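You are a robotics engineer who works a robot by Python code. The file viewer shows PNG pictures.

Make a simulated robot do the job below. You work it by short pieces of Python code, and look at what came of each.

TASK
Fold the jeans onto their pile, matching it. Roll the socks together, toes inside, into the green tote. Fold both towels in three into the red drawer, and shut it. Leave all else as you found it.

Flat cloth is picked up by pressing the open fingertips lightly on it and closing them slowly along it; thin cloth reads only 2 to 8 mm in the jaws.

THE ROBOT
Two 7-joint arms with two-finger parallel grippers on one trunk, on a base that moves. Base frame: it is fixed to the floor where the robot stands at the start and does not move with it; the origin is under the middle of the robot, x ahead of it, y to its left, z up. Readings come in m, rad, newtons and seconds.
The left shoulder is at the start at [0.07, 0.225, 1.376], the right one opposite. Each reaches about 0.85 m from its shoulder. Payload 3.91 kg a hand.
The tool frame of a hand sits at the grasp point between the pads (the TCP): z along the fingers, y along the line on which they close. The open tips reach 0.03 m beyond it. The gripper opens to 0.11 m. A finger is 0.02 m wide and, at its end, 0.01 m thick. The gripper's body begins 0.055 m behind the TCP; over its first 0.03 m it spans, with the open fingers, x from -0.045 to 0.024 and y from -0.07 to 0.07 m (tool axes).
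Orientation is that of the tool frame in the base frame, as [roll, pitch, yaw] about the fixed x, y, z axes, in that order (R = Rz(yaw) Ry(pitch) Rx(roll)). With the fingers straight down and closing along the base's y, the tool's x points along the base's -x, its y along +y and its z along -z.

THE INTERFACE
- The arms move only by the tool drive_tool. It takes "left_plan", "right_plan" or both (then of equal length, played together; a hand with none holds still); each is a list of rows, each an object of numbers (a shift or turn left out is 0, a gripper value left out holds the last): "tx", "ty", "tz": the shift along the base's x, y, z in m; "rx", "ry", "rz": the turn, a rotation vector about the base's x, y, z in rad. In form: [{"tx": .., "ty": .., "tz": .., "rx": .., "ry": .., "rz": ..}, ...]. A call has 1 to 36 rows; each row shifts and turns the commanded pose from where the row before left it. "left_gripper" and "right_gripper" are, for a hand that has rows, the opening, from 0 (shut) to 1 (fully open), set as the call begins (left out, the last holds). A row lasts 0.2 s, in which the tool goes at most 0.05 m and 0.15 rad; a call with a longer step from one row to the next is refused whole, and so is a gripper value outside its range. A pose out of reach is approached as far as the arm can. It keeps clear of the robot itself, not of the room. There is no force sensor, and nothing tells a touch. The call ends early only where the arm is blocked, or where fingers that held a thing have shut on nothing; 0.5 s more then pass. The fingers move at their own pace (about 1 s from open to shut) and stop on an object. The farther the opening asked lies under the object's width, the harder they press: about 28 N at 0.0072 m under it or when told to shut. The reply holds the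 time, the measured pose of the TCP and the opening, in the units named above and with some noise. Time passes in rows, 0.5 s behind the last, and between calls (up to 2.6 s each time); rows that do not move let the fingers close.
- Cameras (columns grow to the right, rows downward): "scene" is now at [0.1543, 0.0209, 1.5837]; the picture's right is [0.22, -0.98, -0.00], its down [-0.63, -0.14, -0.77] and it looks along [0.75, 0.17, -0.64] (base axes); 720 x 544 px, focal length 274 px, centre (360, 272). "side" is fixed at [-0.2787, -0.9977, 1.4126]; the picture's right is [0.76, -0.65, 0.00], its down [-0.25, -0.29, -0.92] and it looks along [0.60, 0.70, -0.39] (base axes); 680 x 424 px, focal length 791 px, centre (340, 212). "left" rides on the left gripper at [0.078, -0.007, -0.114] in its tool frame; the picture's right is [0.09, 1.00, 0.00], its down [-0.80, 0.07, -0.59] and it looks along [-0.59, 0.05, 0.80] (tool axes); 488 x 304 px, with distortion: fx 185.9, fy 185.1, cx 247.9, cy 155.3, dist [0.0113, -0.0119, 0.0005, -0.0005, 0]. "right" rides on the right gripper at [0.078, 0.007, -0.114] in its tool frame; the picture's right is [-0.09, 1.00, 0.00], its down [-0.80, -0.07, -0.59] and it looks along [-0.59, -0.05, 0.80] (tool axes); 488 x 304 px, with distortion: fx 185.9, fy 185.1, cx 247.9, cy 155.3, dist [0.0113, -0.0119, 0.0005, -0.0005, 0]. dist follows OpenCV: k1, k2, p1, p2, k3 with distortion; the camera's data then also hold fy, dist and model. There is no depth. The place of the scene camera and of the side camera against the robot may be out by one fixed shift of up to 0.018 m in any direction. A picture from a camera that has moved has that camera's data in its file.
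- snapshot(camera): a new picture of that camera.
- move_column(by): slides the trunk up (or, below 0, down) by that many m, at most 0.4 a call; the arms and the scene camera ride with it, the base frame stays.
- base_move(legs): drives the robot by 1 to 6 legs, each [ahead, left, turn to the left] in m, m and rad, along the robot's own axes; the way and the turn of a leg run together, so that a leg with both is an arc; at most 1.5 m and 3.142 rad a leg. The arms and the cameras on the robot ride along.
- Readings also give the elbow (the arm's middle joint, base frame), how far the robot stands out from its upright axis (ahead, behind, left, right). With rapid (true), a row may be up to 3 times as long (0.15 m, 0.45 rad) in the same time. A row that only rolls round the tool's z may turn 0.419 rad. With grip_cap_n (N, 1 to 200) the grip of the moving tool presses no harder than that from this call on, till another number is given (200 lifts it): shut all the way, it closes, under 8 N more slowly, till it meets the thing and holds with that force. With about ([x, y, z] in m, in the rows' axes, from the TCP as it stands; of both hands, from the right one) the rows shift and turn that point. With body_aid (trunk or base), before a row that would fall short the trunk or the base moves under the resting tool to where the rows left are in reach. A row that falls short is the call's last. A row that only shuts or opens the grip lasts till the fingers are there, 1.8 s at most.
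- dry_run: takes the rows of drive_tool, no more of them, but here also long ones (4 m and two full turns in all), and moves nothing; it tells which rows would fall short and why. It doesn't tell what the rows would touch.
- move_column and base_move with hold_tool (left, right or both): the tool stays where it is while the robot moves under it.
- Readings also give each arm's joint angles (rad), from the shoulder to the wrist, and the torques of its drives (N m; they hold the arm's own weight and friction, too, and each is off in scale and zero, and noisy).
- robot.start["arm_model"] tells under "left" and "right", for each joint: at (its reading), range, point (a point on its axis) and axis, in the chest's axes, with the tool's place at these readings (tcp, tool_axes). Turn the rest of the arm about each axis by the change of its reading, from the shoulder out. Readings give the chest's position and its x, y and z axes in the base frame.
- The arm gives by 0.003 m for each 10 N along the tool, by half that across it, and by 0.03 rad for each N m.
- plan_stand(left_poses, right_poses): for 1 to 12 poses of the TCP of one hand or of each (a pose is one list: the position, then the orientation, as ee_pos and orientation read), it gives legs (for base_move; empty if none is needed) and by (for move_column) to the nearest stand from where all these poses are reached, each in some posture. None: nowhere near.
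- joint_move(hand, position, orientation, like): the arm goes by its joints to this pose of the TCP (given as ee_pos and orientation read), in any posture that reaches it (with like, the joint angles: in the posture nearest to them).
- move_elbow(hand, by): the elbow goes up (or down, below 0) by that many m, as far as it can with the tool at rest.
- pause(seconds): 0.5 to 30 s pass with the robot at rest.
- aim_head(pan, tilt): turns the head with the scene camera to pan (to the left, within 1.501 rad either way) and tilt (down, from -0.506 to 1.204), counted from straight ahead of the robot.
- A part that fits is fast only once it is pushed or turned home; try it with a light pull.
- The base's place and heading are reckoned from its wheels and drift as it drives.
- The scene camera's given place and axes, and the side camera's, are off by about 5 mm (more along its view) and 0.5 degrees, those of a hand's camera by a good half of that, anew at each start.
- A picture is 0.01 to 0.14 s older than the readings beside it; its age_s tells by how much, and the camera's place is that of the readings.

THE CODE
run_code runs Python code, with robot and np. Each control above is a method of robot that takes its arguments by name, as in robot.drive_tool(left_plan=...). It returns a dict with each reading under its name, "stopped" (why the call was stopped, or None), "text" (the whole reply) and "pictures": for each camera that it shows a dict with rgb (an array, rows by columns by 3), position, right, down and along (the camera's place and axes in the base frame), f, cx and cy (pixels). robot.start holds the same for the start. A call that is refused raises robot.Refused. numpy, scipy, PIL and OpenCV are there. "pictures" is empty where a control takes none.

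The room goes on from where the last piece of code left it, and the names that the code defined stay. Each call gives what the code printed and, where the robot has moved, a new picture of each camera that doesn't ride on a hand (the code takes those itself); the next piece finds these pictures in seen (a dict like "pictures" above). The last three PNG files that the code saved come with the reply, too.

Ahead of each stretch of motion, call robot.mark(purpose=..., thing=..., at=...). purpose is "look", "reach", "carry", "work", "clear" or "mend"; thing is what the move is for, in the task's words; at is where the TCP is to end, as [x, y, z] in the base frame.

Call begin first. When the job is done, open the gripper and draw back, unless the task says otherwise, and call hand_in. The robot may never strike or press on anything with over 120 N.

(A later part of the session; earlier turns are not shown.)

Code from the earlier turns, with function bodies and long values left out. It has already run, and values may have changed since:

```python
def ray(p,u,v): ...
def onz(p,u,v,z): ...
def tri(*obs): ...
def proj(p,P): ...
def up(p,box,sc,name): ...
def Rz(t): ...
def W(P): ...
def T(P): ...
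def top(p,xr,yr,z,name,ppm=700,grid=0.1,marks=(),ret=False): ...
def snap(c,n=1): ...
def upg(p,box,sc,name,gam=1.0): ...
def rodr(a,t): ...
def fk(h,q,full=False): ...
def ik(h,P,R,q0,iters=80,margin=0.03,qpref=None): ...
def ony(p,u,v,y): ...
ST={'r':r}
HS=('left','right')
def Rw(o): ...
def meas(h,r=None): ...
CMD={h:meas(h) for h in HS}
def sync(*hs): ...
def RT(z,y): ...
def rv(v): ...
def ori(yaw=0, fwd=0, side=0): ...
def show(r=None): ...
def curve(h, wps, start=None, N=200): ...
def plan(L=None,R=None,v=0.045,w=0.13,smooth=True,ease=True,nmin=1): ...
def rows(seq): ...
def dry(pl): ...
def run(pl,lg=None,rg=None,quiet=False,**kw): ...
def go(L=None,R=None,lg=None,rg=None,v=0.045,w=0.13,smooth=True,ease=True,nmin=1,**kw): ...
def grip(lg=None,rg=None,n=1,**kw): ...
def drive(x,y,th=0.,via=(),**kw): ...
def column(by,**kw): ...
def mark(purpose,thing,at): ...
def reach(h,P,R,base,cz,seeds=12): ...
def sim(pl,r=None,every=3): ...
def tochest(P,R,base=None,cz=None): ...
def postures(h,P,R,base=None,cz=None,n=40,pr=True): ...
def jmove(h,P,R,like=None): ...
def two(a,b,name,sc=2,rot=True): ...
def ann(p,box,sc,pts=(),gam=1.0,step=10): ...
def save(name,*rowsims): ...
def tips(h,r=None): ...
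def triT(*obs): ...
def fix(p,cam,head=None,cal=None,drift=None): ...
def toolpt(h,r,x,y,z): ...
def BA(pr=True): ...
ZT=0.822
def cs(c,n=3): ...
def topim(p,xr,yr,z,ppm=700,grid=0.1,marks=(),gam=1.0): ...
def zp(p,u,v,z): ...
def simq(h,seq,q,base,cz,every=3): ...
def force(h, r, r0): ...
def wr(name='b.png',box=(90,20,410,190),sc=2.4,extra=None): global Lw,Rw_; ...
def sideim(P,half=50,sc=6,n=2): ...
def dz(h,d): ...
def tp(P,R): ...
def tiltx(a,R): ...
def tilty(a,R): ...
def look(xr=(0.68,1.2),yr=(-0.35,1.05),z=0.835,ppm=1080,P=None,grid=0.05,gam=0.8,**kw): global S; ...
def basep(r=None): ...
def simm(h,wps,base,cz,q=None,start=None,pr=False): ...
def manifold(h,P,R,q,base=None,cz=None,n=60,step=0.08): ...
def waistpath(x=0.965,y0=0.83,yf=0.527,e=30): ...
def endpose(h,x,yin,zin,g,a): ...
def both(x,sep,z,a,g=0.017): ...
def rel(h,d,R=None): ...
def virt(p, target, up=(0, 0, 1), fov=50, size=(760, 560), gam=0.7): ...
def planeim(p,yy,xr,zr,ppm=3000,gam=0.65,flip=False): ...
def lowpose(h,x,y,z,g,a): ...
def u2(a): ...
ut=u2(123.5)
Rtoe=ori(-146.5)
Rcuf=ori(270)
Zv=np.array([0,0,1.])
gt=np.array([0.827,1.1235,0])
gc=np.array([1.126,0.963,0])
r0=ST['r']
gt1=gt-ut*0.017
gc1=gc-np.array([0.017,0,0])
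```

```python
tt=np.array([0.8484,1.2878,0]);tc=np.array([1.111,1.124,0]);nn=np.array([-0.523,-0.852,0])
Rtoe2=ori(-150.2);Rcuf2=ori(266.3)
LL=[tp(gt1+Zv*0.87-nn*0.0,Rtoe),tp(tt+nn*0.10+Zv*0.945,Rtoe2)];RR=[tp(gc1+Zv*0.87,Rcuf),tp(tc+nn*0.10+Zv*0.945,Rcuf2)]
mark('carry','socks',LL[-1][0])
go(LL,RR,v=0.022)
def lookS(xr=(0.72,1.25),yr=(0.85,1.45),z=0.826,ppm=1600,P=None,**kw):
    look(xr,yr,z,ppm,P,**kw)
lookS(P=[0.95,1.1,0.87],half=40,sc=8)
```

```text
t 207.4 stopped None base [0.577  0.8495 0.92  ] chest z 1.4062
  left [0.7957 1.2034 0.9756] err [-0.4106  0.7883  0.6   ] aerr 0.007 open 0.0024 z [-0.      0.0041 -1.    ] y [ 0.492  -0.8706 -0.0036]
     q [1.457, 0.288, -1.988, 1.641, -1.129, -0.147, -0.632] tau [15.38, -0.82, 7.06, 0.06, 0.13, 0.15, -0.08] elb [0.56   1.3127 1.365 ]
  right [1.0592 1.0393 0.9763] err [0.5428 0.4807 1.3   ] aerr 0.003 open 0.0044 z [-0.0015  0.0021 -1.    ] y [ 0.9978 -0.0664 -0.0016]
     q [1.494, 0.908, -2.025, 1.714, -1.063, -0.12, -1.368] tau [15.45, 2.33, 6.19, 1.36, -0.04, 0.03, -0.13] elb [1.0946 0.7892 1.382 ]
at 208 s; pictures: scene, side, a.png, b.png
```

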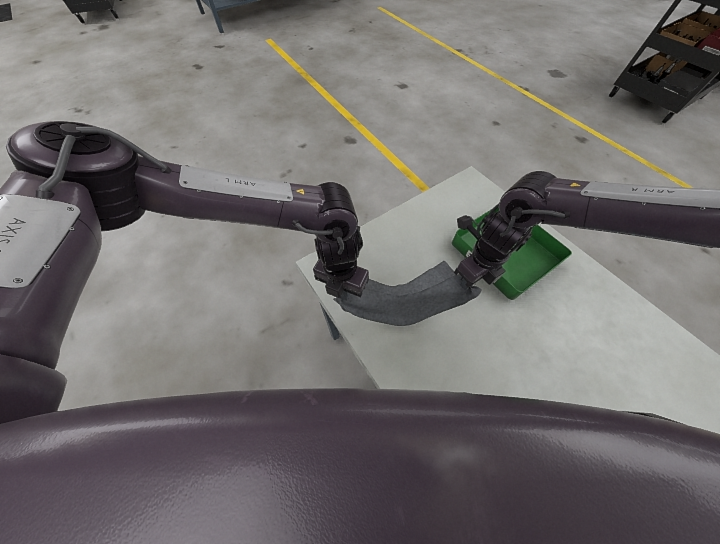

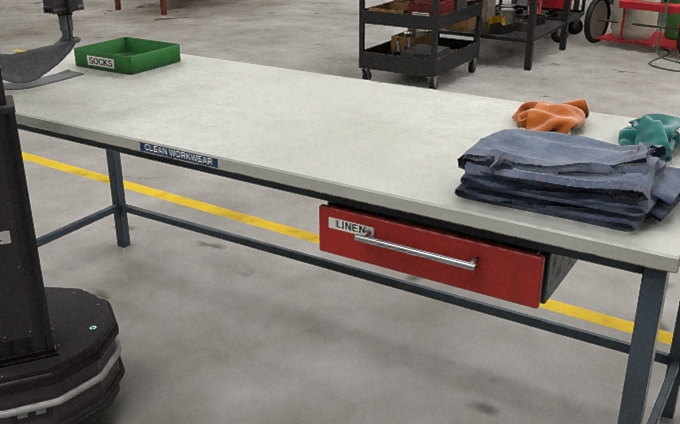

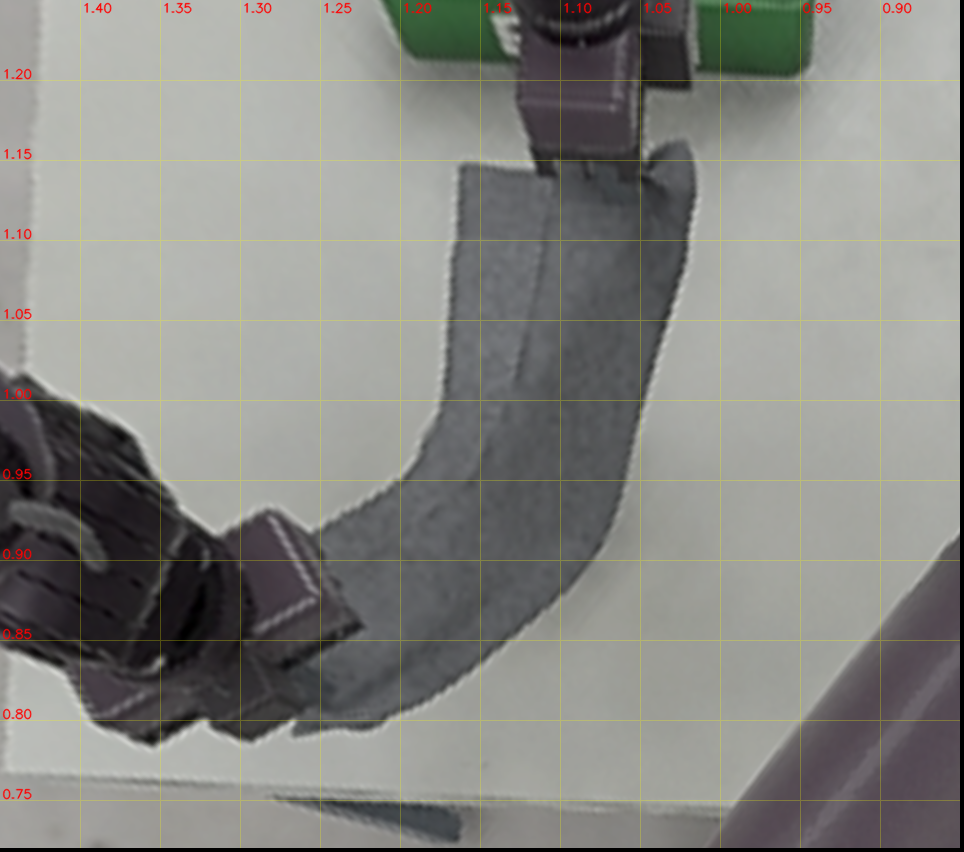

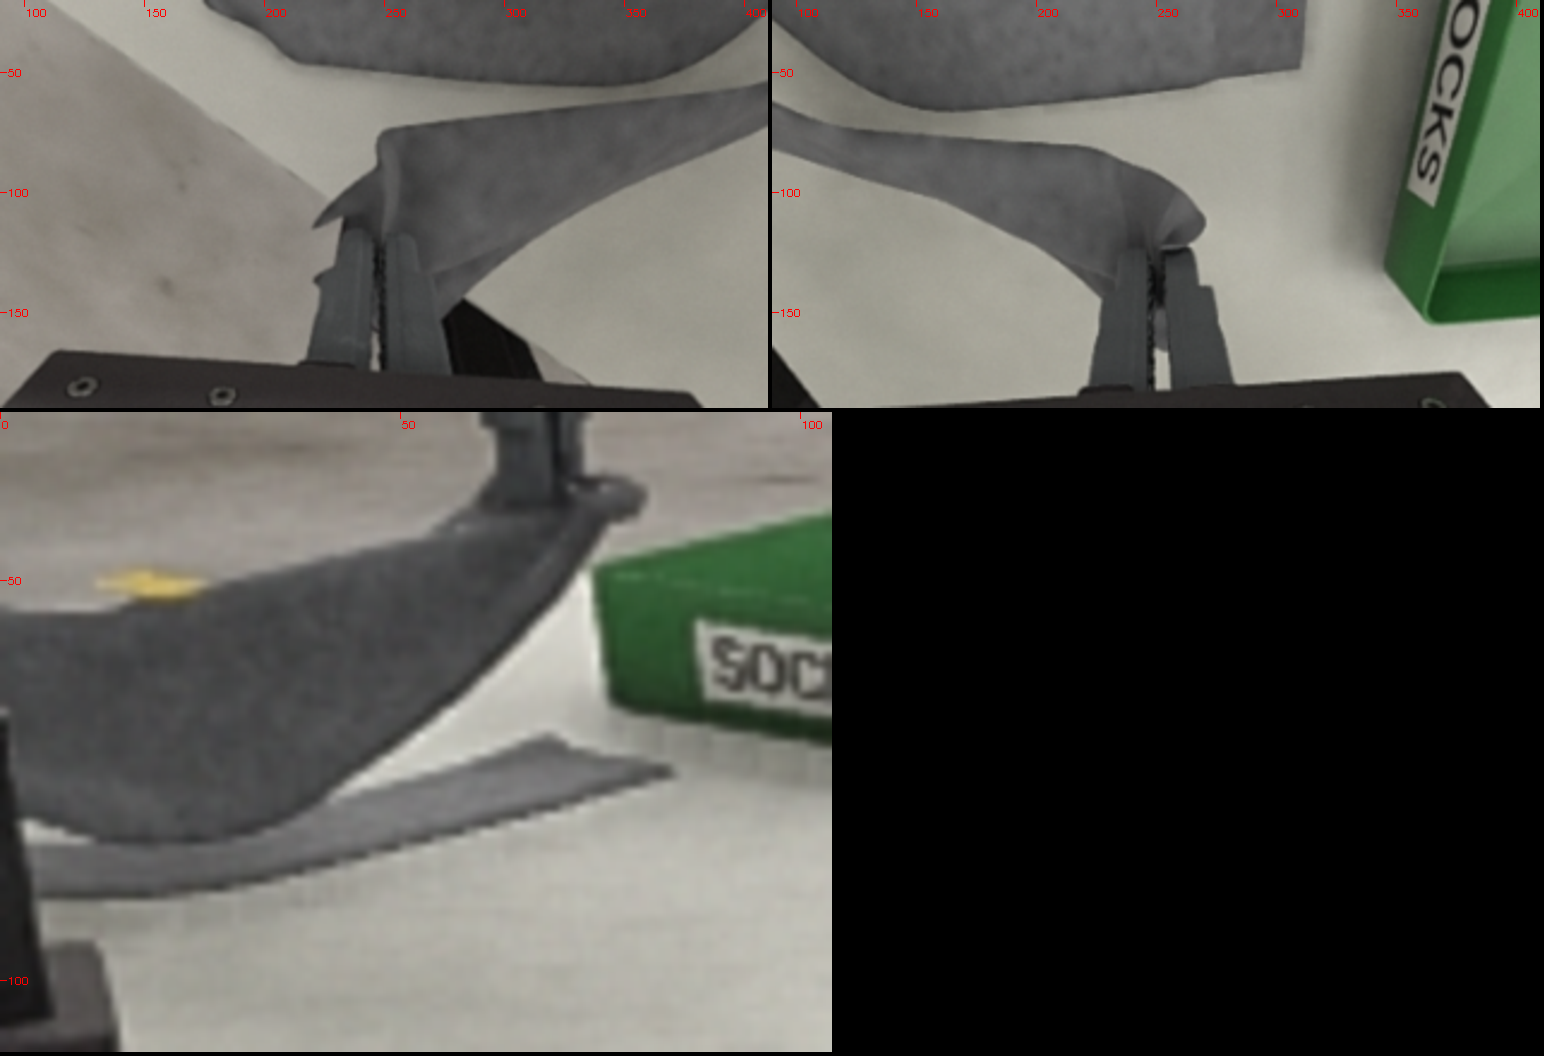

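```python
LL=[];RR=[]
for o,h in((0.066,0.114),(0.045,0.09),(0.018,0.058),(0.004,0.028),(0.0,0.009)):
    LL.append(tp(tt+nn*o+Zv*(0.822+h),Rtoe2));RR.append(tp(tc+nn*o+Zv*(0.822+h),Rcuf2))
mark('carry','socks',LL[-1][0])
go(LL,RR,v=0.016)
lookS(P=[0.95,1.1,0.87],half=40,sc=8)
```

```text
t 211.4 stopped None base [0.5773 0.8507 0.92  ] chest z 1.4062
  left [0.848  1.2893 0.8614] err [-0.4429  1.5254  0.4   ] aerr 0.006 open 0.0024 z [-0.      0.0041 -1.    ] y [ 0.4937 -0.8696 -0.0036]
     q [1.232, 0.033, -2.112, 0.876, -0.93, 0.054, -1.016] tau [16.6, -2.39, 5.13, -0.94, 0.04, -0.02, -0.03] elb [0.6131 1.2588 1.297 ]
  right [1.1113 1.1252 0.8623] err [0.2895 1.1837 1.3   ] aerr 0.002 open 0.0044 z [-0.0016  0.0001 -1.    ] y [ 0.9978 -0.0664 -0.0016]
     q [1.234, 0.457, -2.047, 0.922, -0.885, 0.103, -1.578] tau [20.38, 2.97, 3.91, -0.01, -0.15, 0.01, -0.12] elb [1.0453 0.9038 1.306 ]
at 211 s; pictures: scene, side, a.png, b.png
```

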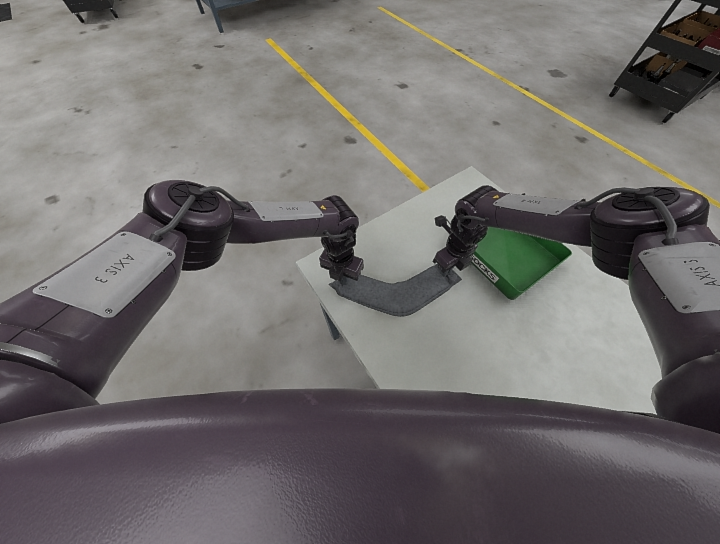

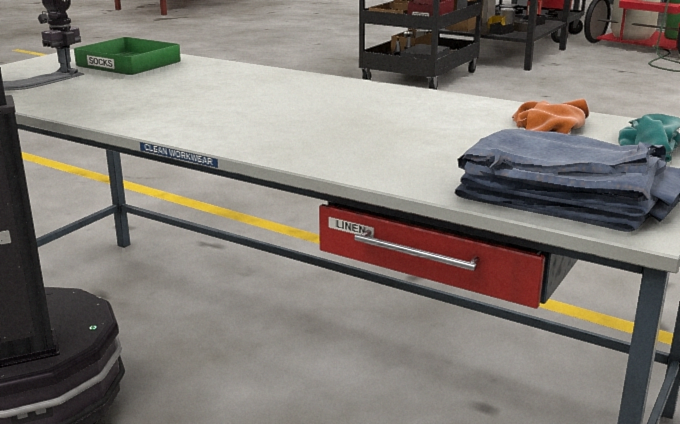

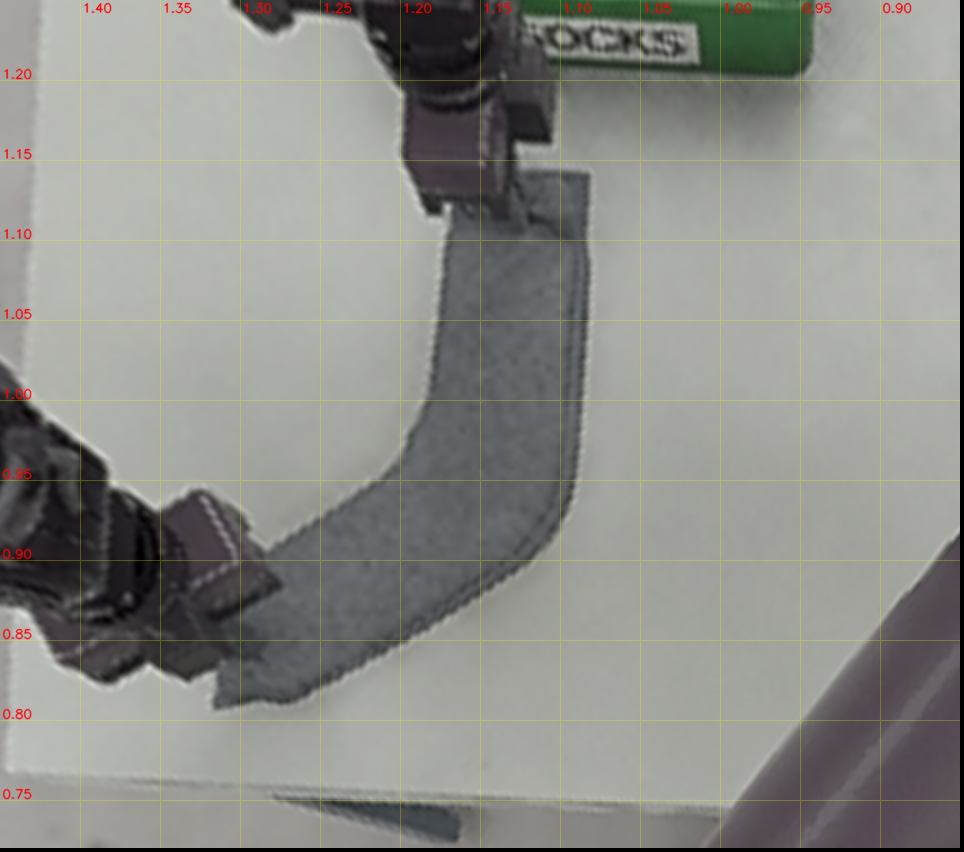

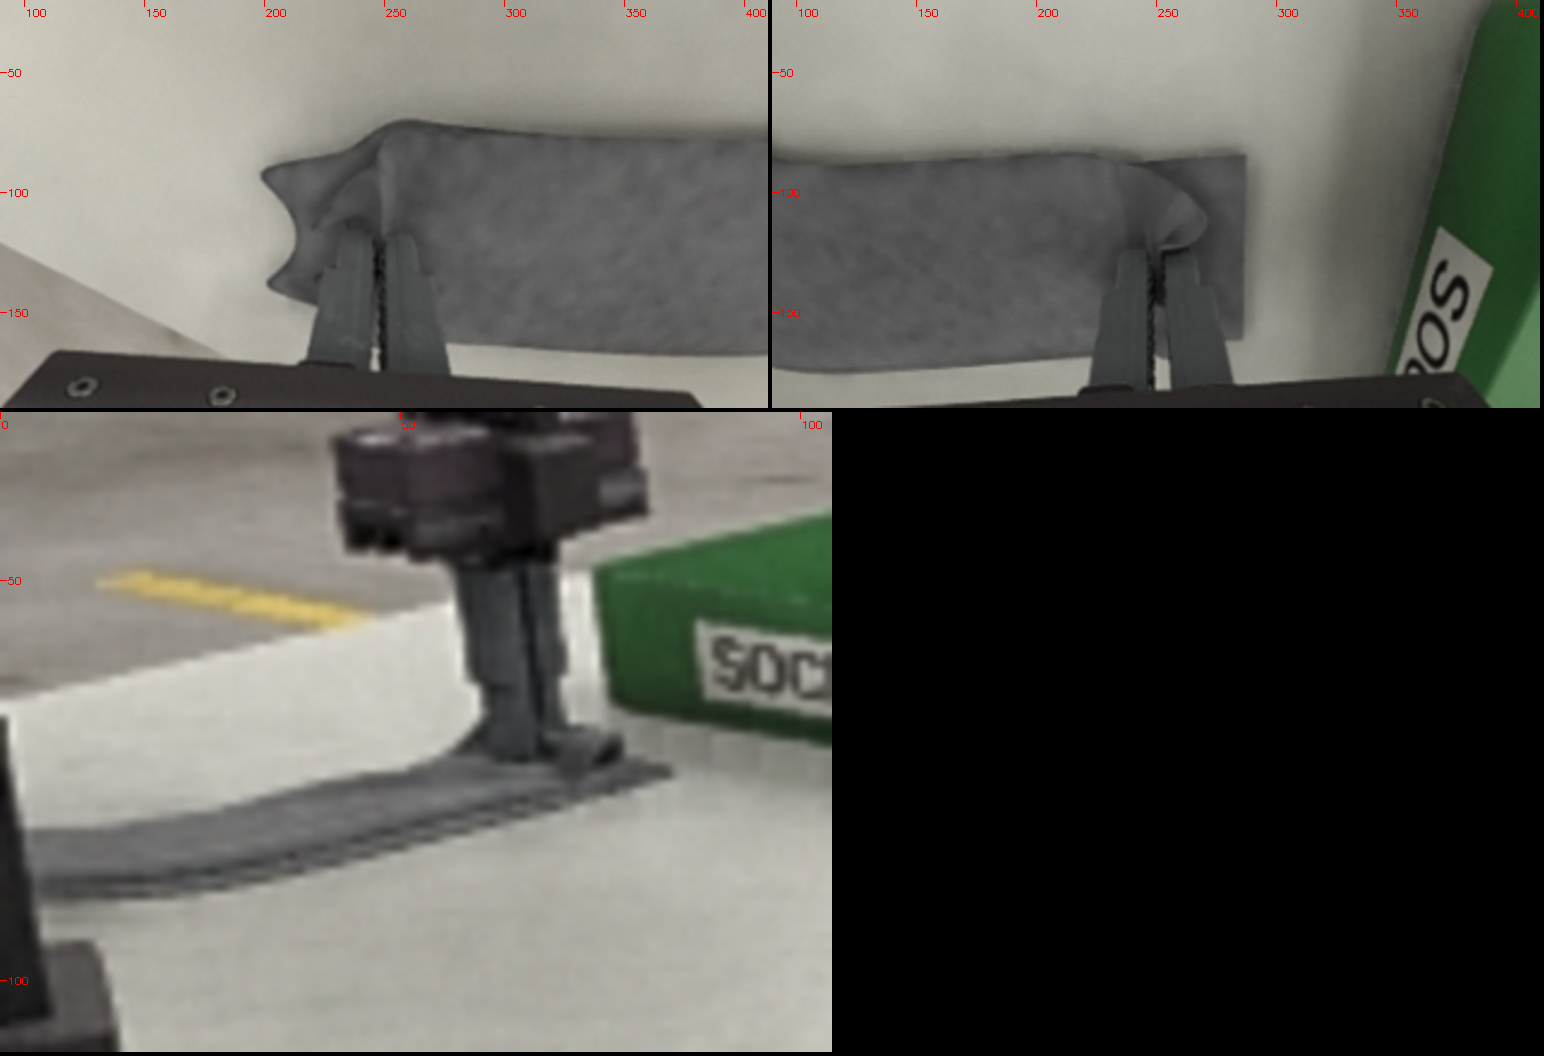

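```python
import inspect, time
show()
lookS()
```

```text
t 211.4 stopped None base [0.5773 0.8507 0.92  ] chest z 1.4062
  left [0.848  1.2893 0.8614] err [-0.4429  1.5254  0.4   ] aerr 0.006 open 0.0024 z [-0.      0.0041 -1.    ] y [ 0.4937 -0.8696 -0.0036]
     q [1.232, 0.033, -2.112, 0.876, -0.93, 0.054, -1.016] tau [16.6, -2.39, 5.13, -0.94, 0.04, -0.02, -0.03] elb [0.6131 1.2588 1.297 ]
  right [1.1113 1.1252 0.8623] err [0.2895 1.1837 1.3   ] aerr 0.002 open 0.0044 z [-0.0016  0.0001 -1.    ] y [ 0.9978 -0.0664 -0.0016]
     q [1.234, 0.457, -2.047, 0.922, -0.885, 0.103, -1.578] tau [20.38, 2.97, 3.91, -0.01, -0.15, 0.01, -0.12] elb [1.0453 0.9038 1.306 ]
at 211 s; pictures: a.png, b.png
```

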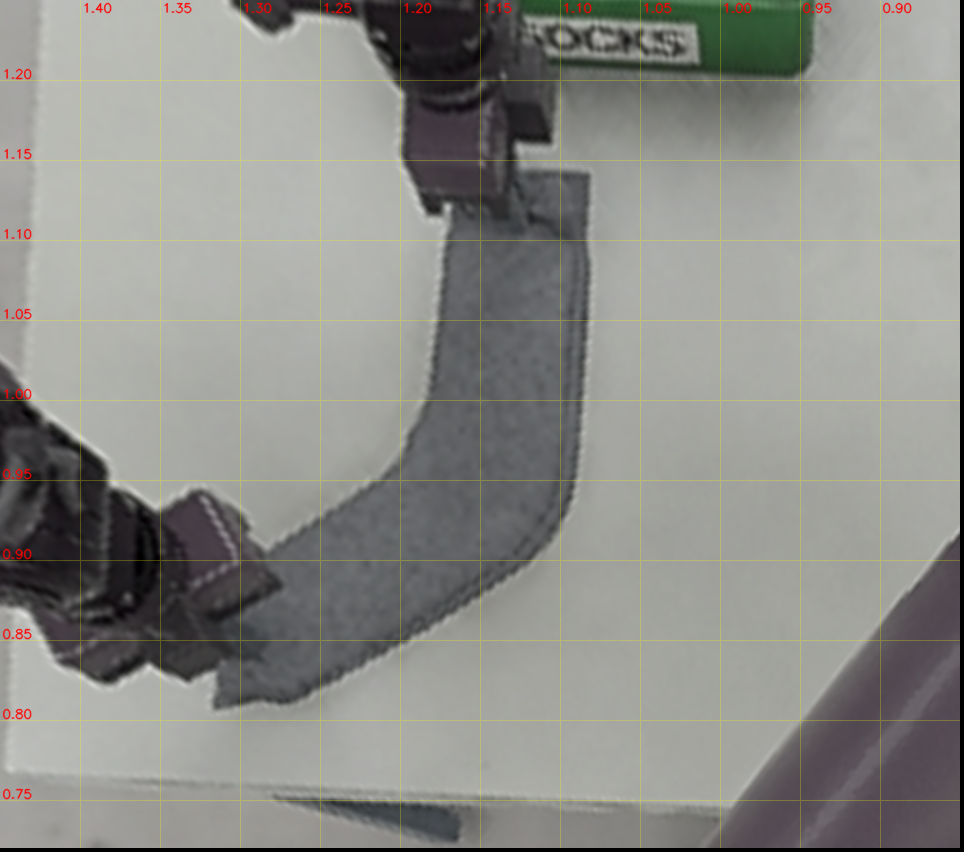

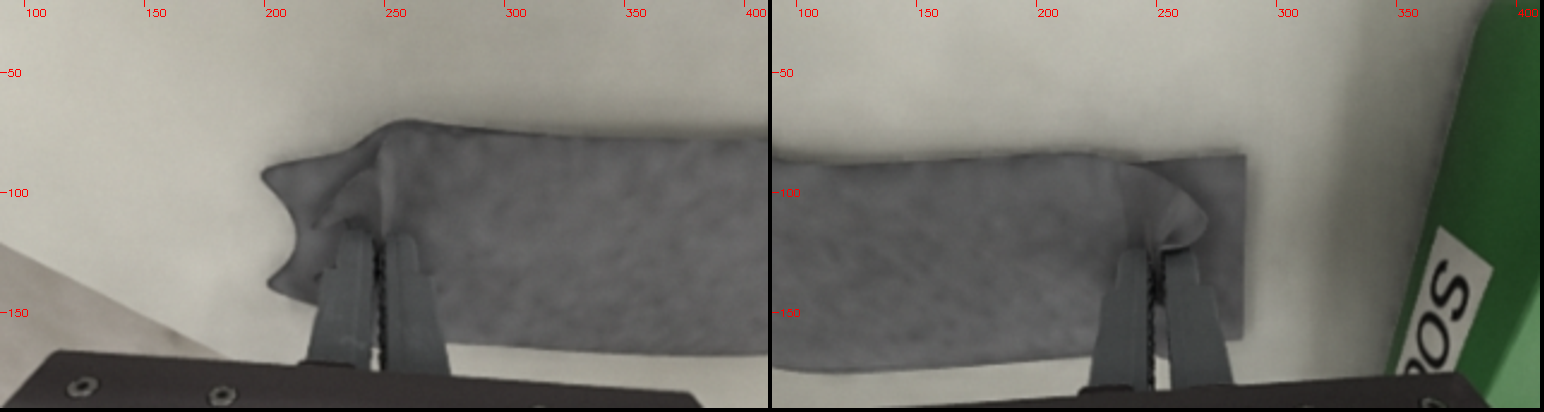

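```python
am=robot.start['arm_model']
for h in ['left','right']:
    print(h, am[h].keys() if isinstance(am[h],dict) else type(am[h]))
    print(am[h])
from PIL import Image
S=cs('scene',3)
Sd=cs('side',2)
save('a.png',[S['rgb']]) if False else Image.fromarray(np.clip(S['rgb'],0,255).astype(np.uint8)).resize((1440,1088),Image.LANCZOS).save('a.png')
Image.fromarray(np.clip(Sd['rgb'],0,255).astype(np.uint8)).resize((1360,848),Image.LANCZOS).save('b.png')
```

```text
left dict_keys(['at', 'range', 'point', 'axis', 'slides', 'tcp', 'tool_axes'])
{'at': [-0.09355, 0.03421, -0.23911, 1.75528, 0.12549, -1.65614, 0.11572], 'range': [[-1.15192, 2.96706], [-0.40143, 2.56563], [-2.56563, 2.56563], [0.03491, 2.51327], [-1.46608, 1.46608], [-2.00713, 2.00713], [-3.00197, 3.00197]], 'point': [[0.0658, 0.1559, 0.0003], [0.0658, 0.2259, 0.0003], [0.0577, 0.2289, -0.0893], [0.058, 0.2312, -0.3003], [0.3354, 0.1629, -0.295], [0.4096, 0.1543, -0.2883], [0.4098, 0.1542, -0.3433]], 'axis': [[0.0, -1.0, 0.0006], [0.9959, -0.0001, -0.0905], [0.0904, -0.0336, 0.9953], [-0.2389, -0.971, -0.0111], [-0.0885, 0.0104, 0.996], [-0.1161, -0.9932, 0.0], [-0.0038, 0.0005, 1.0]], 'slides': [False, False, False, False, False, False, False], 'tcp': [0.4103, 0.1542, -0.4783], 'tool_axes': [[-1.0, 0.0007, -0.0038], [0.0007, 1.0, -0.0005], [0.0038, -0.0005, -1.0]]}
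right dict_keys(['at', 'range', 'point', 'axis', 'slides', 'tcp', 'tool_axes'])
{'at': [0.51243, 0.67911, -1.01089, 1.50814, -1.23412, -0.72676, 2.03296], 'range': [[-1.15192, 2.96706], [-0.40143, 2.56563], [-2.56563, 2.56563], [0.03491, 2.51327], [-1.46608, 1.46608], [-2.00713, 2.00713], [-3.00197, 3.00197]], 'point': [[0.0658, -0.1541, 0.0005], [0.0658, -0.2241, 0.0005], [0.1003, -0.2807, -0.0604], [0.1954, -0.3995, -0.2065], [0.415, -0.2365, -0.2892], [0.393, -0.192, -0.3453], [0.3932, -0.192, -0.4003]], 'axis': [[0.0, -1.0, 0.0006], [-0.87, -0.0003, -0.493], [0.3836, -0.6285, -0.6766], [0.5728, -0.4128, 0.7082], [0.3376, -0.6685, -0.6627], [0.8943, 0.4475, 0.004], [0.0047, -0.0004, -1.0]], 'slides': [False, False, False, False, False, False, False], 'tcp': [0.3939, -0.1921, -0.5353], 'tool_axes': [[-1.0, -0.0019, -0.0047], [-0.0019, 1.0, -0.0004], [0.0047, -0.0004, -1.0]]}
at 211 s; pictures: a.png, b.png
```

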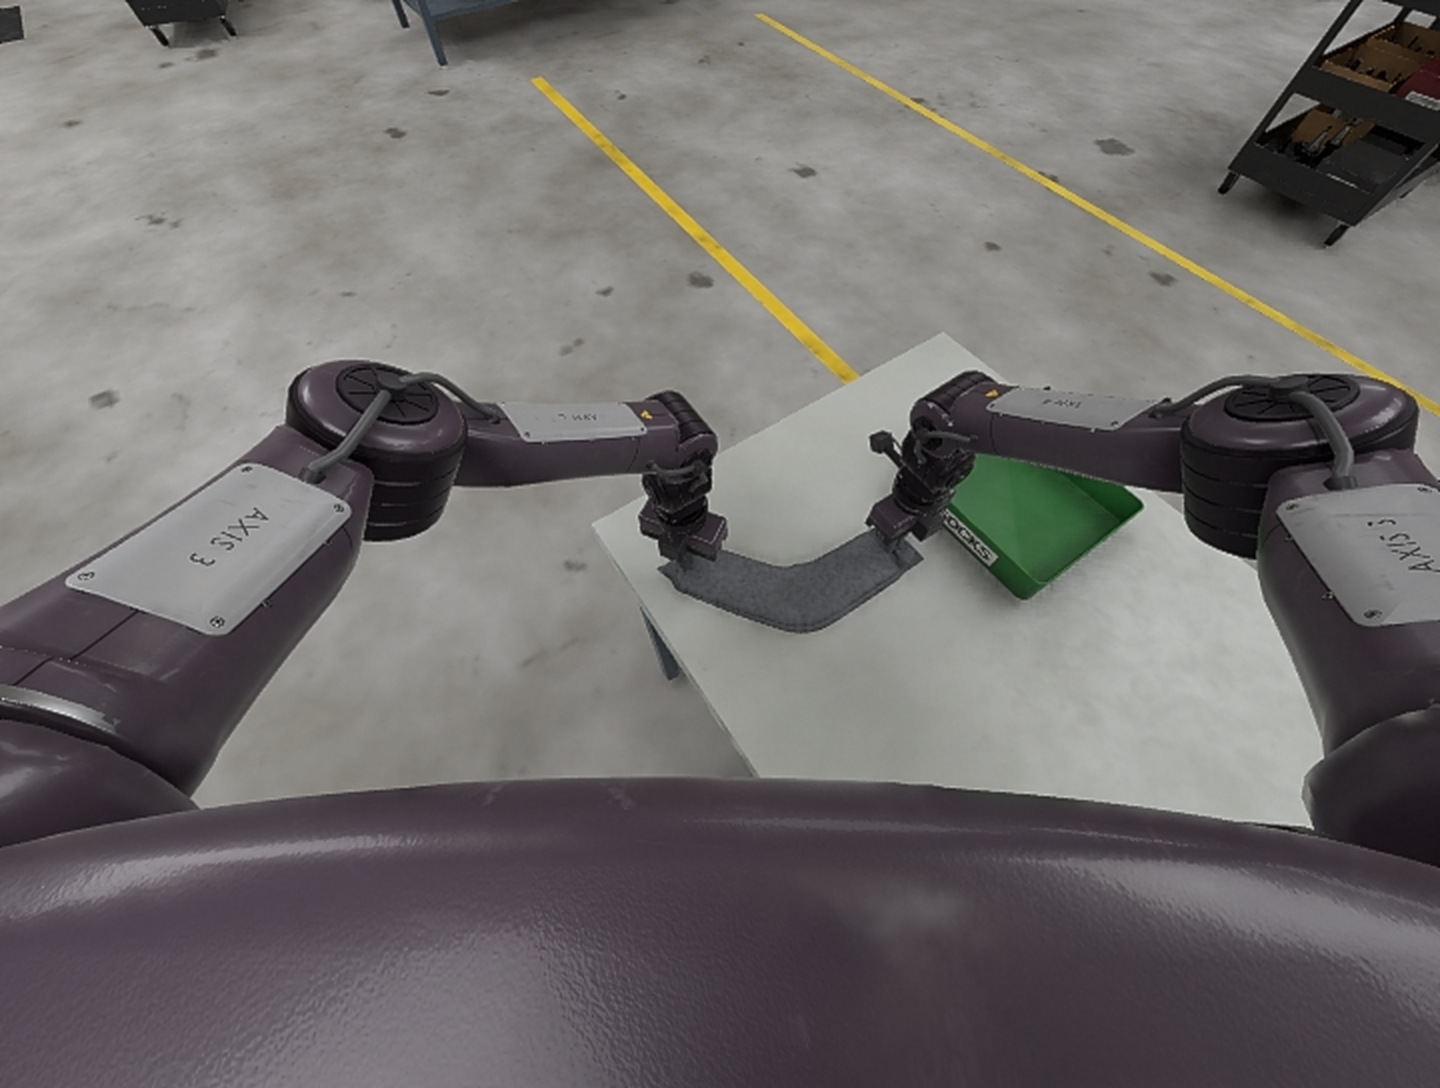

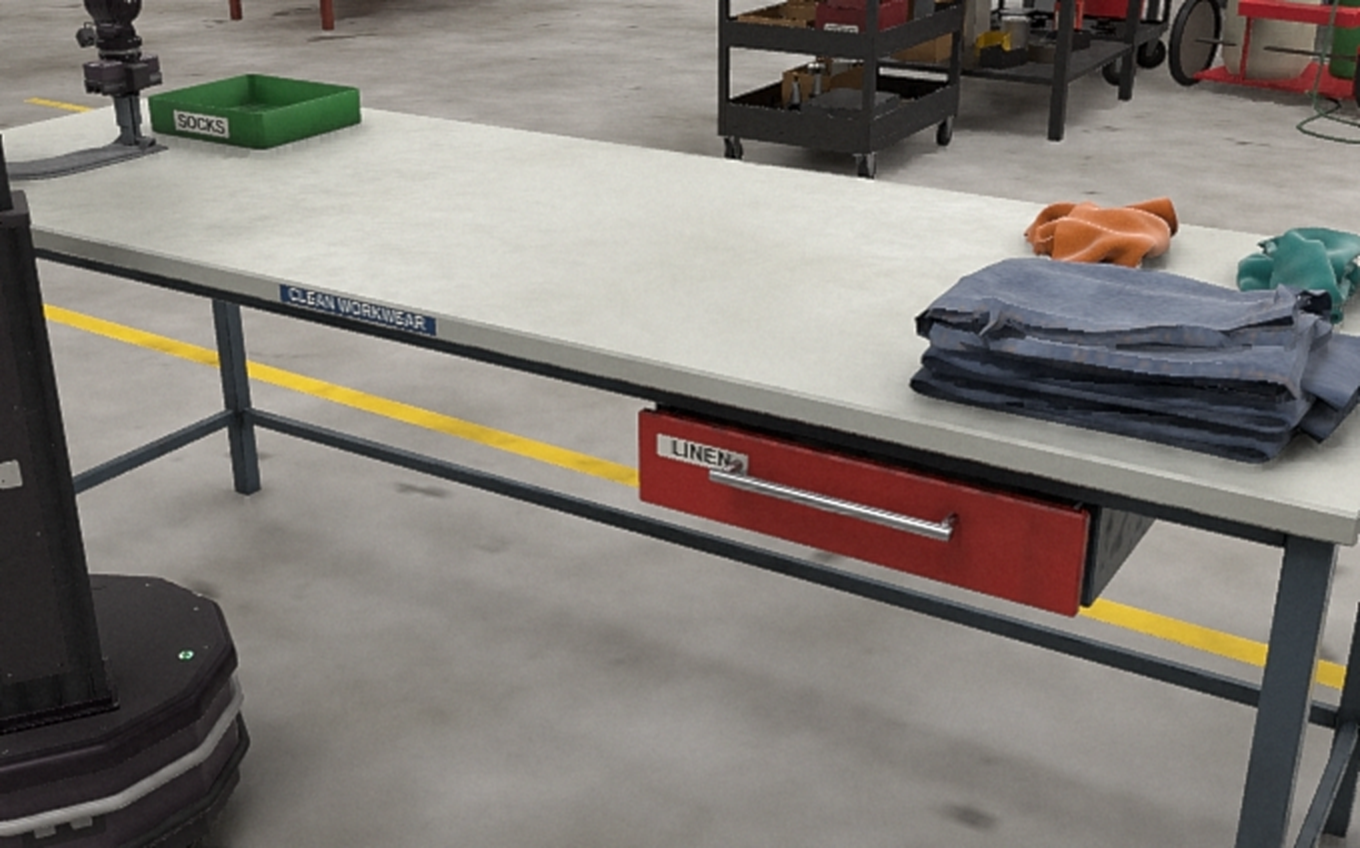

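```python
from scipy.spatial.transform import Rotation as Rot
print(inspect.getdoc(simm), inspect.getdoc(ik), inspect.getdoc(postures))
r=ST['r']; print([k for k in r.keys()])
import dis
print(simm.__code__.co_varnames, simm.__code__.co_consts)
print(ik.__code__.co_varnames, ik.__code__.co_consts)
print(basep())
def rollR(dirdeg,tilt,flip=False,lean=0):
    # closing axis along dirdeg; tilt>0: wrist ahead (towards dir), fingers point back; lean about closing axis
    d=np.array([np.cos(np.radians(dirdeg)),np.sin(np.radians(dirdeg)),0]); a=np.cross([0,0,1],d)
    R0=ori(dirdeg-90+(180 if flip else 0))
    return Rot.from_rotvec(a*np.radians(tilt))*Rot.from_rotvec(d*np.radians(lean))*R0 if isinstance(R0,Rot) else Rot.from_rotvec(a*np.radians(tilt)).as_matrix()@Rot.from_rotvec(d*np.radians(lean)).as_matrix()@R0
print(type(ori(0))); print(rollR(-60,30)); print(Rtoe2)
print(simm('left',[tp(np.array([0.85,1.29,0.83]),rollR(-60,0)),tp(np.array([0.85,1.29,0.83]),rollR(-60,40))],basep(),1.406))
```

```text
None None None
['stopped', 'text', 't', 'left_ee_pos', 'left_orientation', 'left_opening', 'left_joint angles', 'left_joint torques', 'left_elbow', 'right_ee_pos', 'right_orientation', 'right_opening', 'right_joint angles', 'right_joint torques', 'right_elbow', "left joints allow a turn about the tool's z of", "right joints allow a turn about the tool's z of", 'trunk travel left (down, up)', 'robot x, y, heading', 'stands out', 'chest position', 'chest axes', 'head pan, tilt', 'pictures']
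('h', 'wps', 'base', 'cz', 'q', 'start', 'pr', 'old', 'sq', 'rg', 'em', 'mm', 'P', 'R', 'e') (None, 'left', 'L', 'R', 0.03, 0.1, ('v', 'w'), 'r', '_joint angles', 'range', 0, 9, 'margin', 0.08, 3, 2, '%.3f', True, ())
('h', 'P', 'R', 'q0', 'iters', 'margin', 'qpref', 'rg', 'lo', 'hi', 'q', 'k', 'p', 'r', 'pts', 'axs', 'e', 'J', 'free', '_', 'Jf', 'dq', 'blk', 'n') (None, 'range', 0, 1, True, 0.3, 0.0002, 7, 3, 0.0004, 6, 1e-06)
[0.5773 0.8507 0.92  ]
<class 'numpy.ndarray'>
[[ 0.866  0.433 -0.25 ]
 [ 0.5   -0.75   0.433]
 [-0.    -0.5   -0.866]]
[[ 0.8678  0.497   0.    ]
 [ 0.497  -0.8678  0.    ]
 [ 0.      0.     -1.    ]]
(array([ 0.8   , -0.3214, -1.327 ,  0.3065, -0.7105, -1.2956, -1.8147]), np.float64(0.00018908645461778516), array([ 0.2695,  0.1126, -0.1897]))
at 211 s; pictures: none, as the robot has not moved
```

```python
def dvec(deg): return np.array([np.cos(np.radians(deg)),np.sin(np.radians(deg)),0])
def tiltrange(h,P,dirdeg,flip,base,cz,lean=0,q0=None):
    P=np.array(P); st=meas(h)
    q,e,el=simm(h,[(P+[0,0,0.08],rollR(dirdeg,0,flip,lean)),(P,rollR(dirdeg,0,flip,lean))],base,cz)
    if e>0.002: return 'no(%.3f)'%e
    out=[]
    for sgn in (-1,1):
        qq=q.copy(); best=0
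        for t in range(10,91,10):
            q2,e,el=simm(h,[(P,rollR(dirdeg,sgn*t,flip,lean))],base,cz,q=qq,start=(P,rollR(dirdeg,sgn*(t-10),flip,lean)))
            if e>0.002: break
            qq=q2; best=sgn*t
        out.append(best)
    return out,np.round(q,2)
stations=[((0.85,1.28,0.845),-60),((0.90,1.20,0.845),-60),((0.94,1.15,0.845),-30),((1.0,1.125,0.85),0),((1.12,1.125,0.85),0)]
for h in ['left','right']:
    for P,dg in stations:
        for flip in (False,True):
            print(h,P,dg,flip,tiltrange(h,P,dg,flip,basep(),1.406))
```

```text
left (0.85, 1.28, 0.845) -60 False ([-50, 40], array([ 1.18, -0.02, -2.13,  0.78, -0.91,  0.07, -1.03]))
left (0.85, 1.28, 0.845) -60 True no(0.203)
left (0.9, 1.2, 0.845) -60 False ([-50, 30], array([ 1.12, -0.24, -2.13,  0.64, -0.96,  0.06, -0.94]))
left (0.9, 1.2, 0.845) -60 True no(0.160)
left (0.94, 1.15, 0.845) -30 False ([-80, 0], array([ 0.75, -0.32, -1.  ,  0.42, -0.85, -0.92, -1.32]))
left (0.94, 1.15, 0.845) -30 True no(0.055)
left (1.0, 1.125, 0.85) 0 False no(0.047)
left (1.0, 1.125, 0.85) 0 True no(0.063)
left (1.12, 1.125, 0.85) 0 False no(0.159)
left (1.12, 1.125, 0.85) 0 True no(0.152)
right (0.85, 1.28, 0.845) -60 False ([0, 80], array([ 0.93, -0.32, -1.2 ,  0.16, -0.95, -0.59, -1.  ]))
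right (0.85, 1.28, 0.845) -60 True no(0.025)
right (0.9, 1.2, 0.845) -60 False ([-10, 90], array([ 1.04,  0.14, -1.77,  0.94, -1.04, -0.26, -0.39]))
right (0.9, 1.2, 0.845) -60 True no(0.017)
right (0.94, 1.15, 0.845) -30 False ([-60, 70], array([ 1.11,  0.33, -1.9 ,  1.17, -0.96, -0.22, -0.86]))
right (0.94, 1.15, 0.845) -30 True no(0.141)
right (1.0, 1.125, 0.85) 0 False ([-90, 50], array([ 1.2 ,  0.43, -2.03,  1.2 , -0.88, -0.11, -1.41]))
right (1.0, 1.125, 0.85) 0 True ([-90, 50], array([ 0.86,  0.49, -1.4 ,  1.13, -1.1 , -0.46,  1.39]))
right (1.12, 1.125, 0.85) 0 False ([-80, 20], array([ 1.2 ,  0.4 , -2.08,  0.79, -0.86,  0.17, -1.67]))
right (1.12, 1.125, 0.85) 0 True ([-80, 20], array([ 0.95,  0.43, -1.35,  0.67, -1.08, -0.29,  1.02]))
at 211 s; pictures: none, as the robot has not moved
```

```python
d1=dvec(-60.2)
pL,RL_=CMD['left']; pR,RR_=CMD['right']
mark('clear','socks',pL-0.025*d1+[0,0,0.025])
ex=np.array([1,-0.06,0])
L=[(pL,None),(pL-0.006*d1,None),(pL-0.018*d1,None),(pL-0.026*d1+[0,0,0.003],None),(pL-0.02*d1+[0,0,0.025],None)]
R_=[(pR,None),(pR+0.006*ex,None),(pR+0.018*ex,None),(pR+0.024*ex+[0,0,0.003],None),(pR+0.015*ex+[0,0,0.05],None)]
r=go(L[1:],R_[1:],lg=0.045,rg=0.04,v=0.012,nmin=7)
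lookS()
```

```text
t 213.5 stopped None base [0.5774 0.8507 0.92  ] chest z 1.4062
  left [0.838  1.3066 0.8864] err [-0.4995  1.4524  0.4   ] aerr 0.005 open 0.0447 z [-0.0018  0.0031 -1.    ] y [ 0.4937 -0.8696 -0.0036]
     q [1.295, 0.108, -2.091, 0.976, -0.963, 0.051, -1.016] tau [17.11, -1.6, 5.31, -1.4, 0.08, 0.07, -0.03] elb [0.5993 1.278  1.315 ]
  right [1.1268 1.1242 0.9118] err [0.8283 1.0866 0.8   ] aerr 0.004 open 0.0405 z [-0.0036  0.0002 -1.    ] y [ 0.9978 -0.0664 -0.0036]
     q [1.342, 0.545, -2.026, 1.045, -0.969, 0.099, -1.576] tau [20.27, 1.94, 4.86, -0.1, -0.24, 0.19, -0.1] elb [1.0631 0.8875 1.337 ]
at 214 s; pictures: scene, side, a.png, b.png
```

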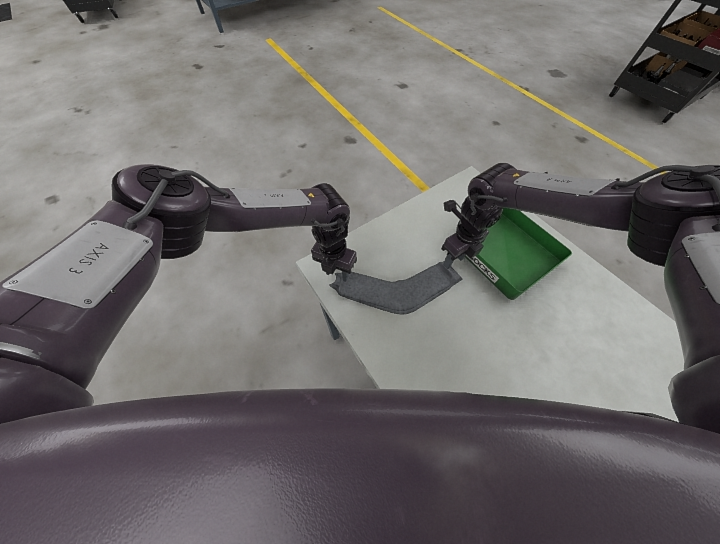

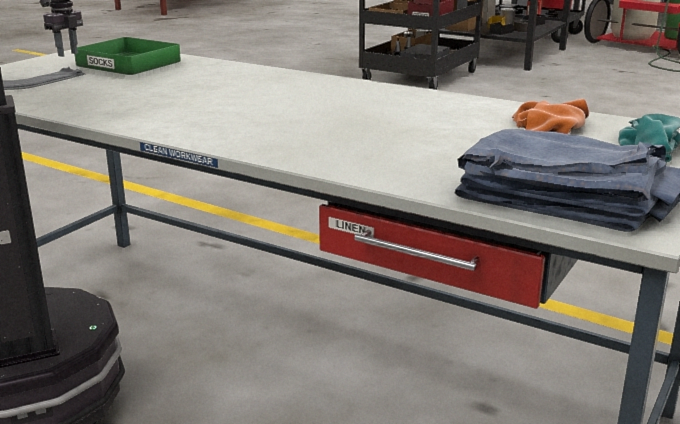

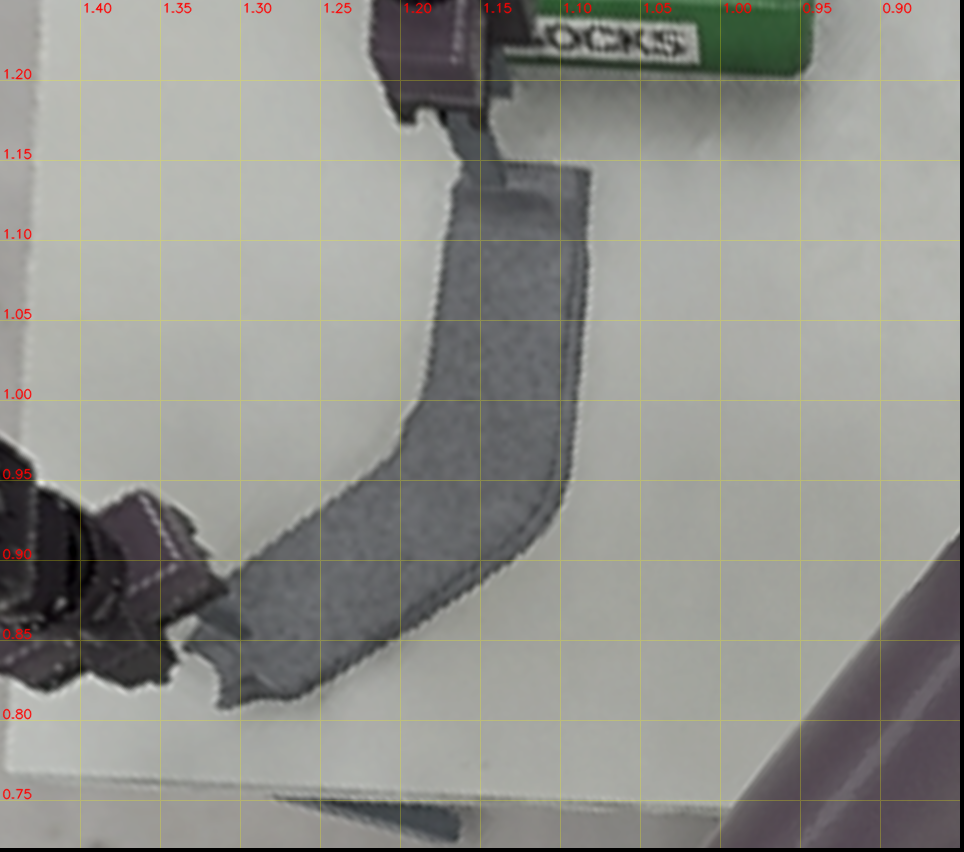

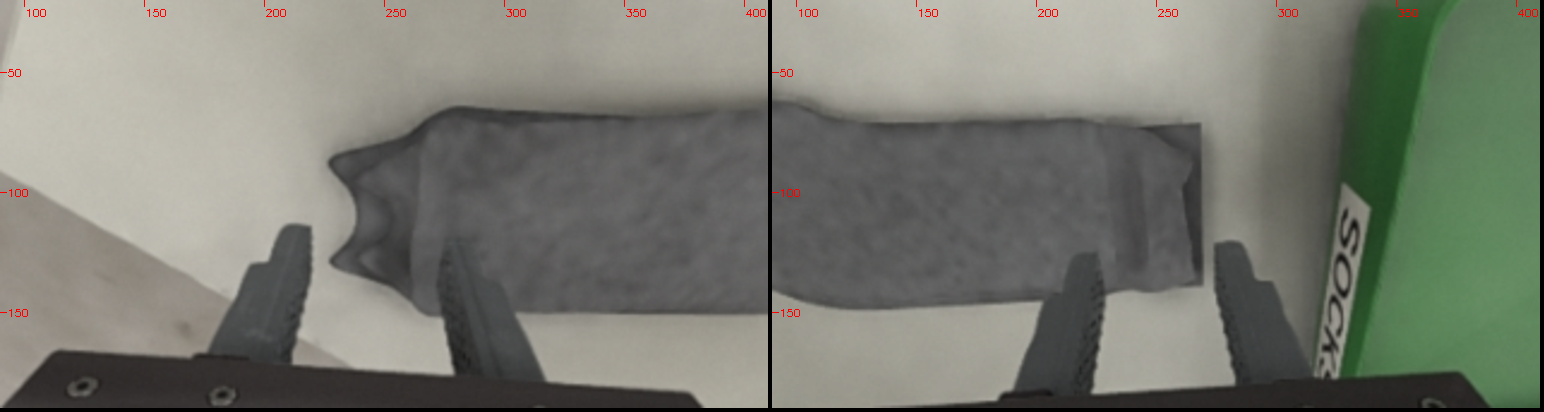

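```python
def tiltrange2(h,P,dirdeg,flip,base,cz,lean=0):
    P=np.array(P); best=None
    q0=np.array(ST['r'][h+'_joint angles'])
    Pc,Rc=tochest(P,rollR(dirdeg,0,flip,lean),base,cz)
    res=ik(h,Pc,Rc,q0)
    q=res[0]
    if res[1]>0.002: return 'no'
    out=[]
    for sgn in (-1,1):
        qq=q.copy(); b=0
        for t in range(10,81,10):
            q2,e,el=simm(h,[(P,rollR(dirdeg,sgn*t,flip,lean))],base,cz,q=qq,start=(P,rollR(dirdeg,sgn*(t-10),flip,lean)))
            if e>0.002: break
            qq=q2; b=sgn*t
        out.append(b)
    return tuple(out)
for base in [(0.577,0.851,0.92),(0.66,0.90,0.92),(0.68,0.85,0.6),(0.66,0.93,0.6),(0.69,0.92,1.1)]:
    for cz in (1.406,1.33):
        for h in ['left','right']:
            print(base,cz,h,[tiltrange2(h,P,dg,False,np.array(base),cz) for P,dg in stations])
```

```text
(0.577, 0.851, 0.92) 1.406 left [(-50, 40), (-50, 30), (-80, 0), 'no', 'no']
(0.577, 0.851, 0.92) 1.406 right [(0, 80), (-10, 80), (-60, 70), (-80, 50), (-80, 20)]
(0.577, 0.851, 0.92) 1.33 left [(-70, 30), (-70, 10), (-80, 0), 'no', 'no']
(0.577, 0.851, 0.92) 1.33 right [(-10, 80), (-20, 80), (-30, 80), (-50, 60), (-80, 30)]
(0.66, 0.9, 0.92) 1.406 left [(-70, 40), (-80, 20), (-80, 20), (-80, 0), 'no']
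(0.66, 0.9, 0.92) 1.406 right [(-10, 80), (-20, 80), (-30, 80), (-40, 70), (-80, 50)]
(0.66, 0.9, 0.92) 1.33 left [(-80, 30), (-80, 20), (-80, 10), (-80, 0), 'no']
(0.66, 0.9, 0.92) 1.33 right [(-10, 80), (-20, 80), (-30, 80), (-40, 80), (-50, 60)]
(0.68, 0.85, 0.6) 1.406 left [(-80, 40), (-80, 40), (-80, 30), (-80, 20), (-80, 0)]
(0.68, 0.85, 0.6) 1.406 right ['no', (0, 80), (-30, 70), (-60, 40), (-70, 10)]
(0.68, 0.85, 0.6) 1.33 left [(-80, 40), (-80, 40), (-80, 30), (-80, 30), (-80, 0)]
(0.68, 0.85, 0.6) 1.33 right ['no', (0, 80), (-10, 80), (-30, 60), (-80, 30)]
(0.66, 0.93, 0.6) 1.406 left [(-80, 40), (-80, 30), (-80, 20), (-80, 10), (0, 0)]
(0.66, 0.93, 0.6) 1.406 right [(0, 0), (-20, 80), (-20, 80), (-80, 50), (-80, 30)]
(0.66, 0.93, 0.6) 1.33 left [(-80, 40), (-80, 30), (-80, 30), (-80, 20), (-80, 0)]
(0.66, 0.93, 0.6) 1.33 right [(0, 0), (-10, 80), (-20, 80), (-40, 80), (-50, 40)]
(0.69, 0.92, 1.1) 1.406 left [(-70, 70), (-80, 50), (-80, 20), (-80, 0), 'no']
(0.69, 0.92, 1.1) 1.406 right [(-30, 80), (-30, 80), (-30, 80), (-40, 80), (-50, 60)]
(0.69, 0.92, 1.1) 1.33 left [(-80, 30), (-80, 20), (-80, 0), (0, 0), 'no']
(0.69, 0.92, 1.1) 1.33 right [(-20, 80), (-30, 80), (-40, 80), (-30, 80), (-40, 80)]
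at 214 s; pictures: none, as the robot has not moved
```

```python
N=zp(Lw,238,111,0.824); print('notch',N, 'pts',zp(Lw,227,87,0.824),zp(Lw,227,128,0.824))
e1=[zp(Lw,u,v,0.824) for u,v in [(290,65),(380,67),(290,151),(380,150)]]; print(np.round(e1,3))
c0=(e1[0]+e1[2])/2; c1=(e1[1]+e1[3])/2; print('dir',np.degrees(np.arctan2(*(c1-c0)[1::-1])))
a1=np.cross([0,0,1],d1); print('lateral offset of centre line from notch',(c0-N)@a1,(c1-N)@a1)
N0=np.array([N[0],N[1],0])
def SP(s,z,lat=0): return N0+s*d1+lat*a1+np.array([0,0,ZT+z])
R0=rollR(-60.2,0)
mark('reach','socks (both toes)',SP(0.017,0.03))
r0=ST['r']
r=go([tp(SP(0.017,0.012),R0),tp(SP(0.017,-0.0003),R0)],None,lg=0.052,v=0.02,nmin=4)
print(force('left',r,r0),tips('left'))
wr()
```

```text
notch [0.8329 1.3136 0.824 ] pts [0.8466 1.3342 0.824 ] [0.8106 1.3128 0.824 ]
[[0.893 1.3   0.824]
 [0.935 1.236 0.824]
 [0.826 1.239 0.824]
 [0.885 1.158 0.824]]
dir -55.262464468327465
lateral offset of centre line from notch 0.0010352886440735385 0.008652474544279313
t 214.9 stopped None base [0.5768 0.8499 0.9201] chest z 1.4064
  left [0.841  1.3002 0.854 ] err [-0.3299  1.3345  2.3   ] aerr 0.005 open 0.0517 z [-0.0025  0.0004 -1.    ] y [ 0.4937 -0.8696 -0.0016]
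     q [1.213, 0.037, -2.121, 0.831, -0.918, 0.077, -1.051] tau [14.8, -1.94, 3.44, -1.9, 0.32, -0.04, -0.08] elb [0.6109 1.2585 1.292 ]
  right [1.1263 1.1235 0.9129] err [0.2982 0.4165 1.9   ] aerr 0.005 open 0.0405 z [-0.0035  0.0022 -1.    ] y [ 0.9978 -0.0664 -0.0036]
     q [1.342, 0.546, -2.026, 1.049, -0.969, 0.099, -1.576] tau [19.85, 1.62, 4.55, -0.37, -0.07, 0.16, -0.12] elb [1.0631 0.8875 1.338 ]
[-1.7102 -1.1844  8.0777] [array([0.8195, 1.3177, 0.8241]), array([0.845 , 1.2728, 0.824 ]), array([0.8369, 1.3276, 0.824 ]), array([0.8624, 1.2826, 0.8239])]
at 215 s; pictures: scene, side, b.png
```

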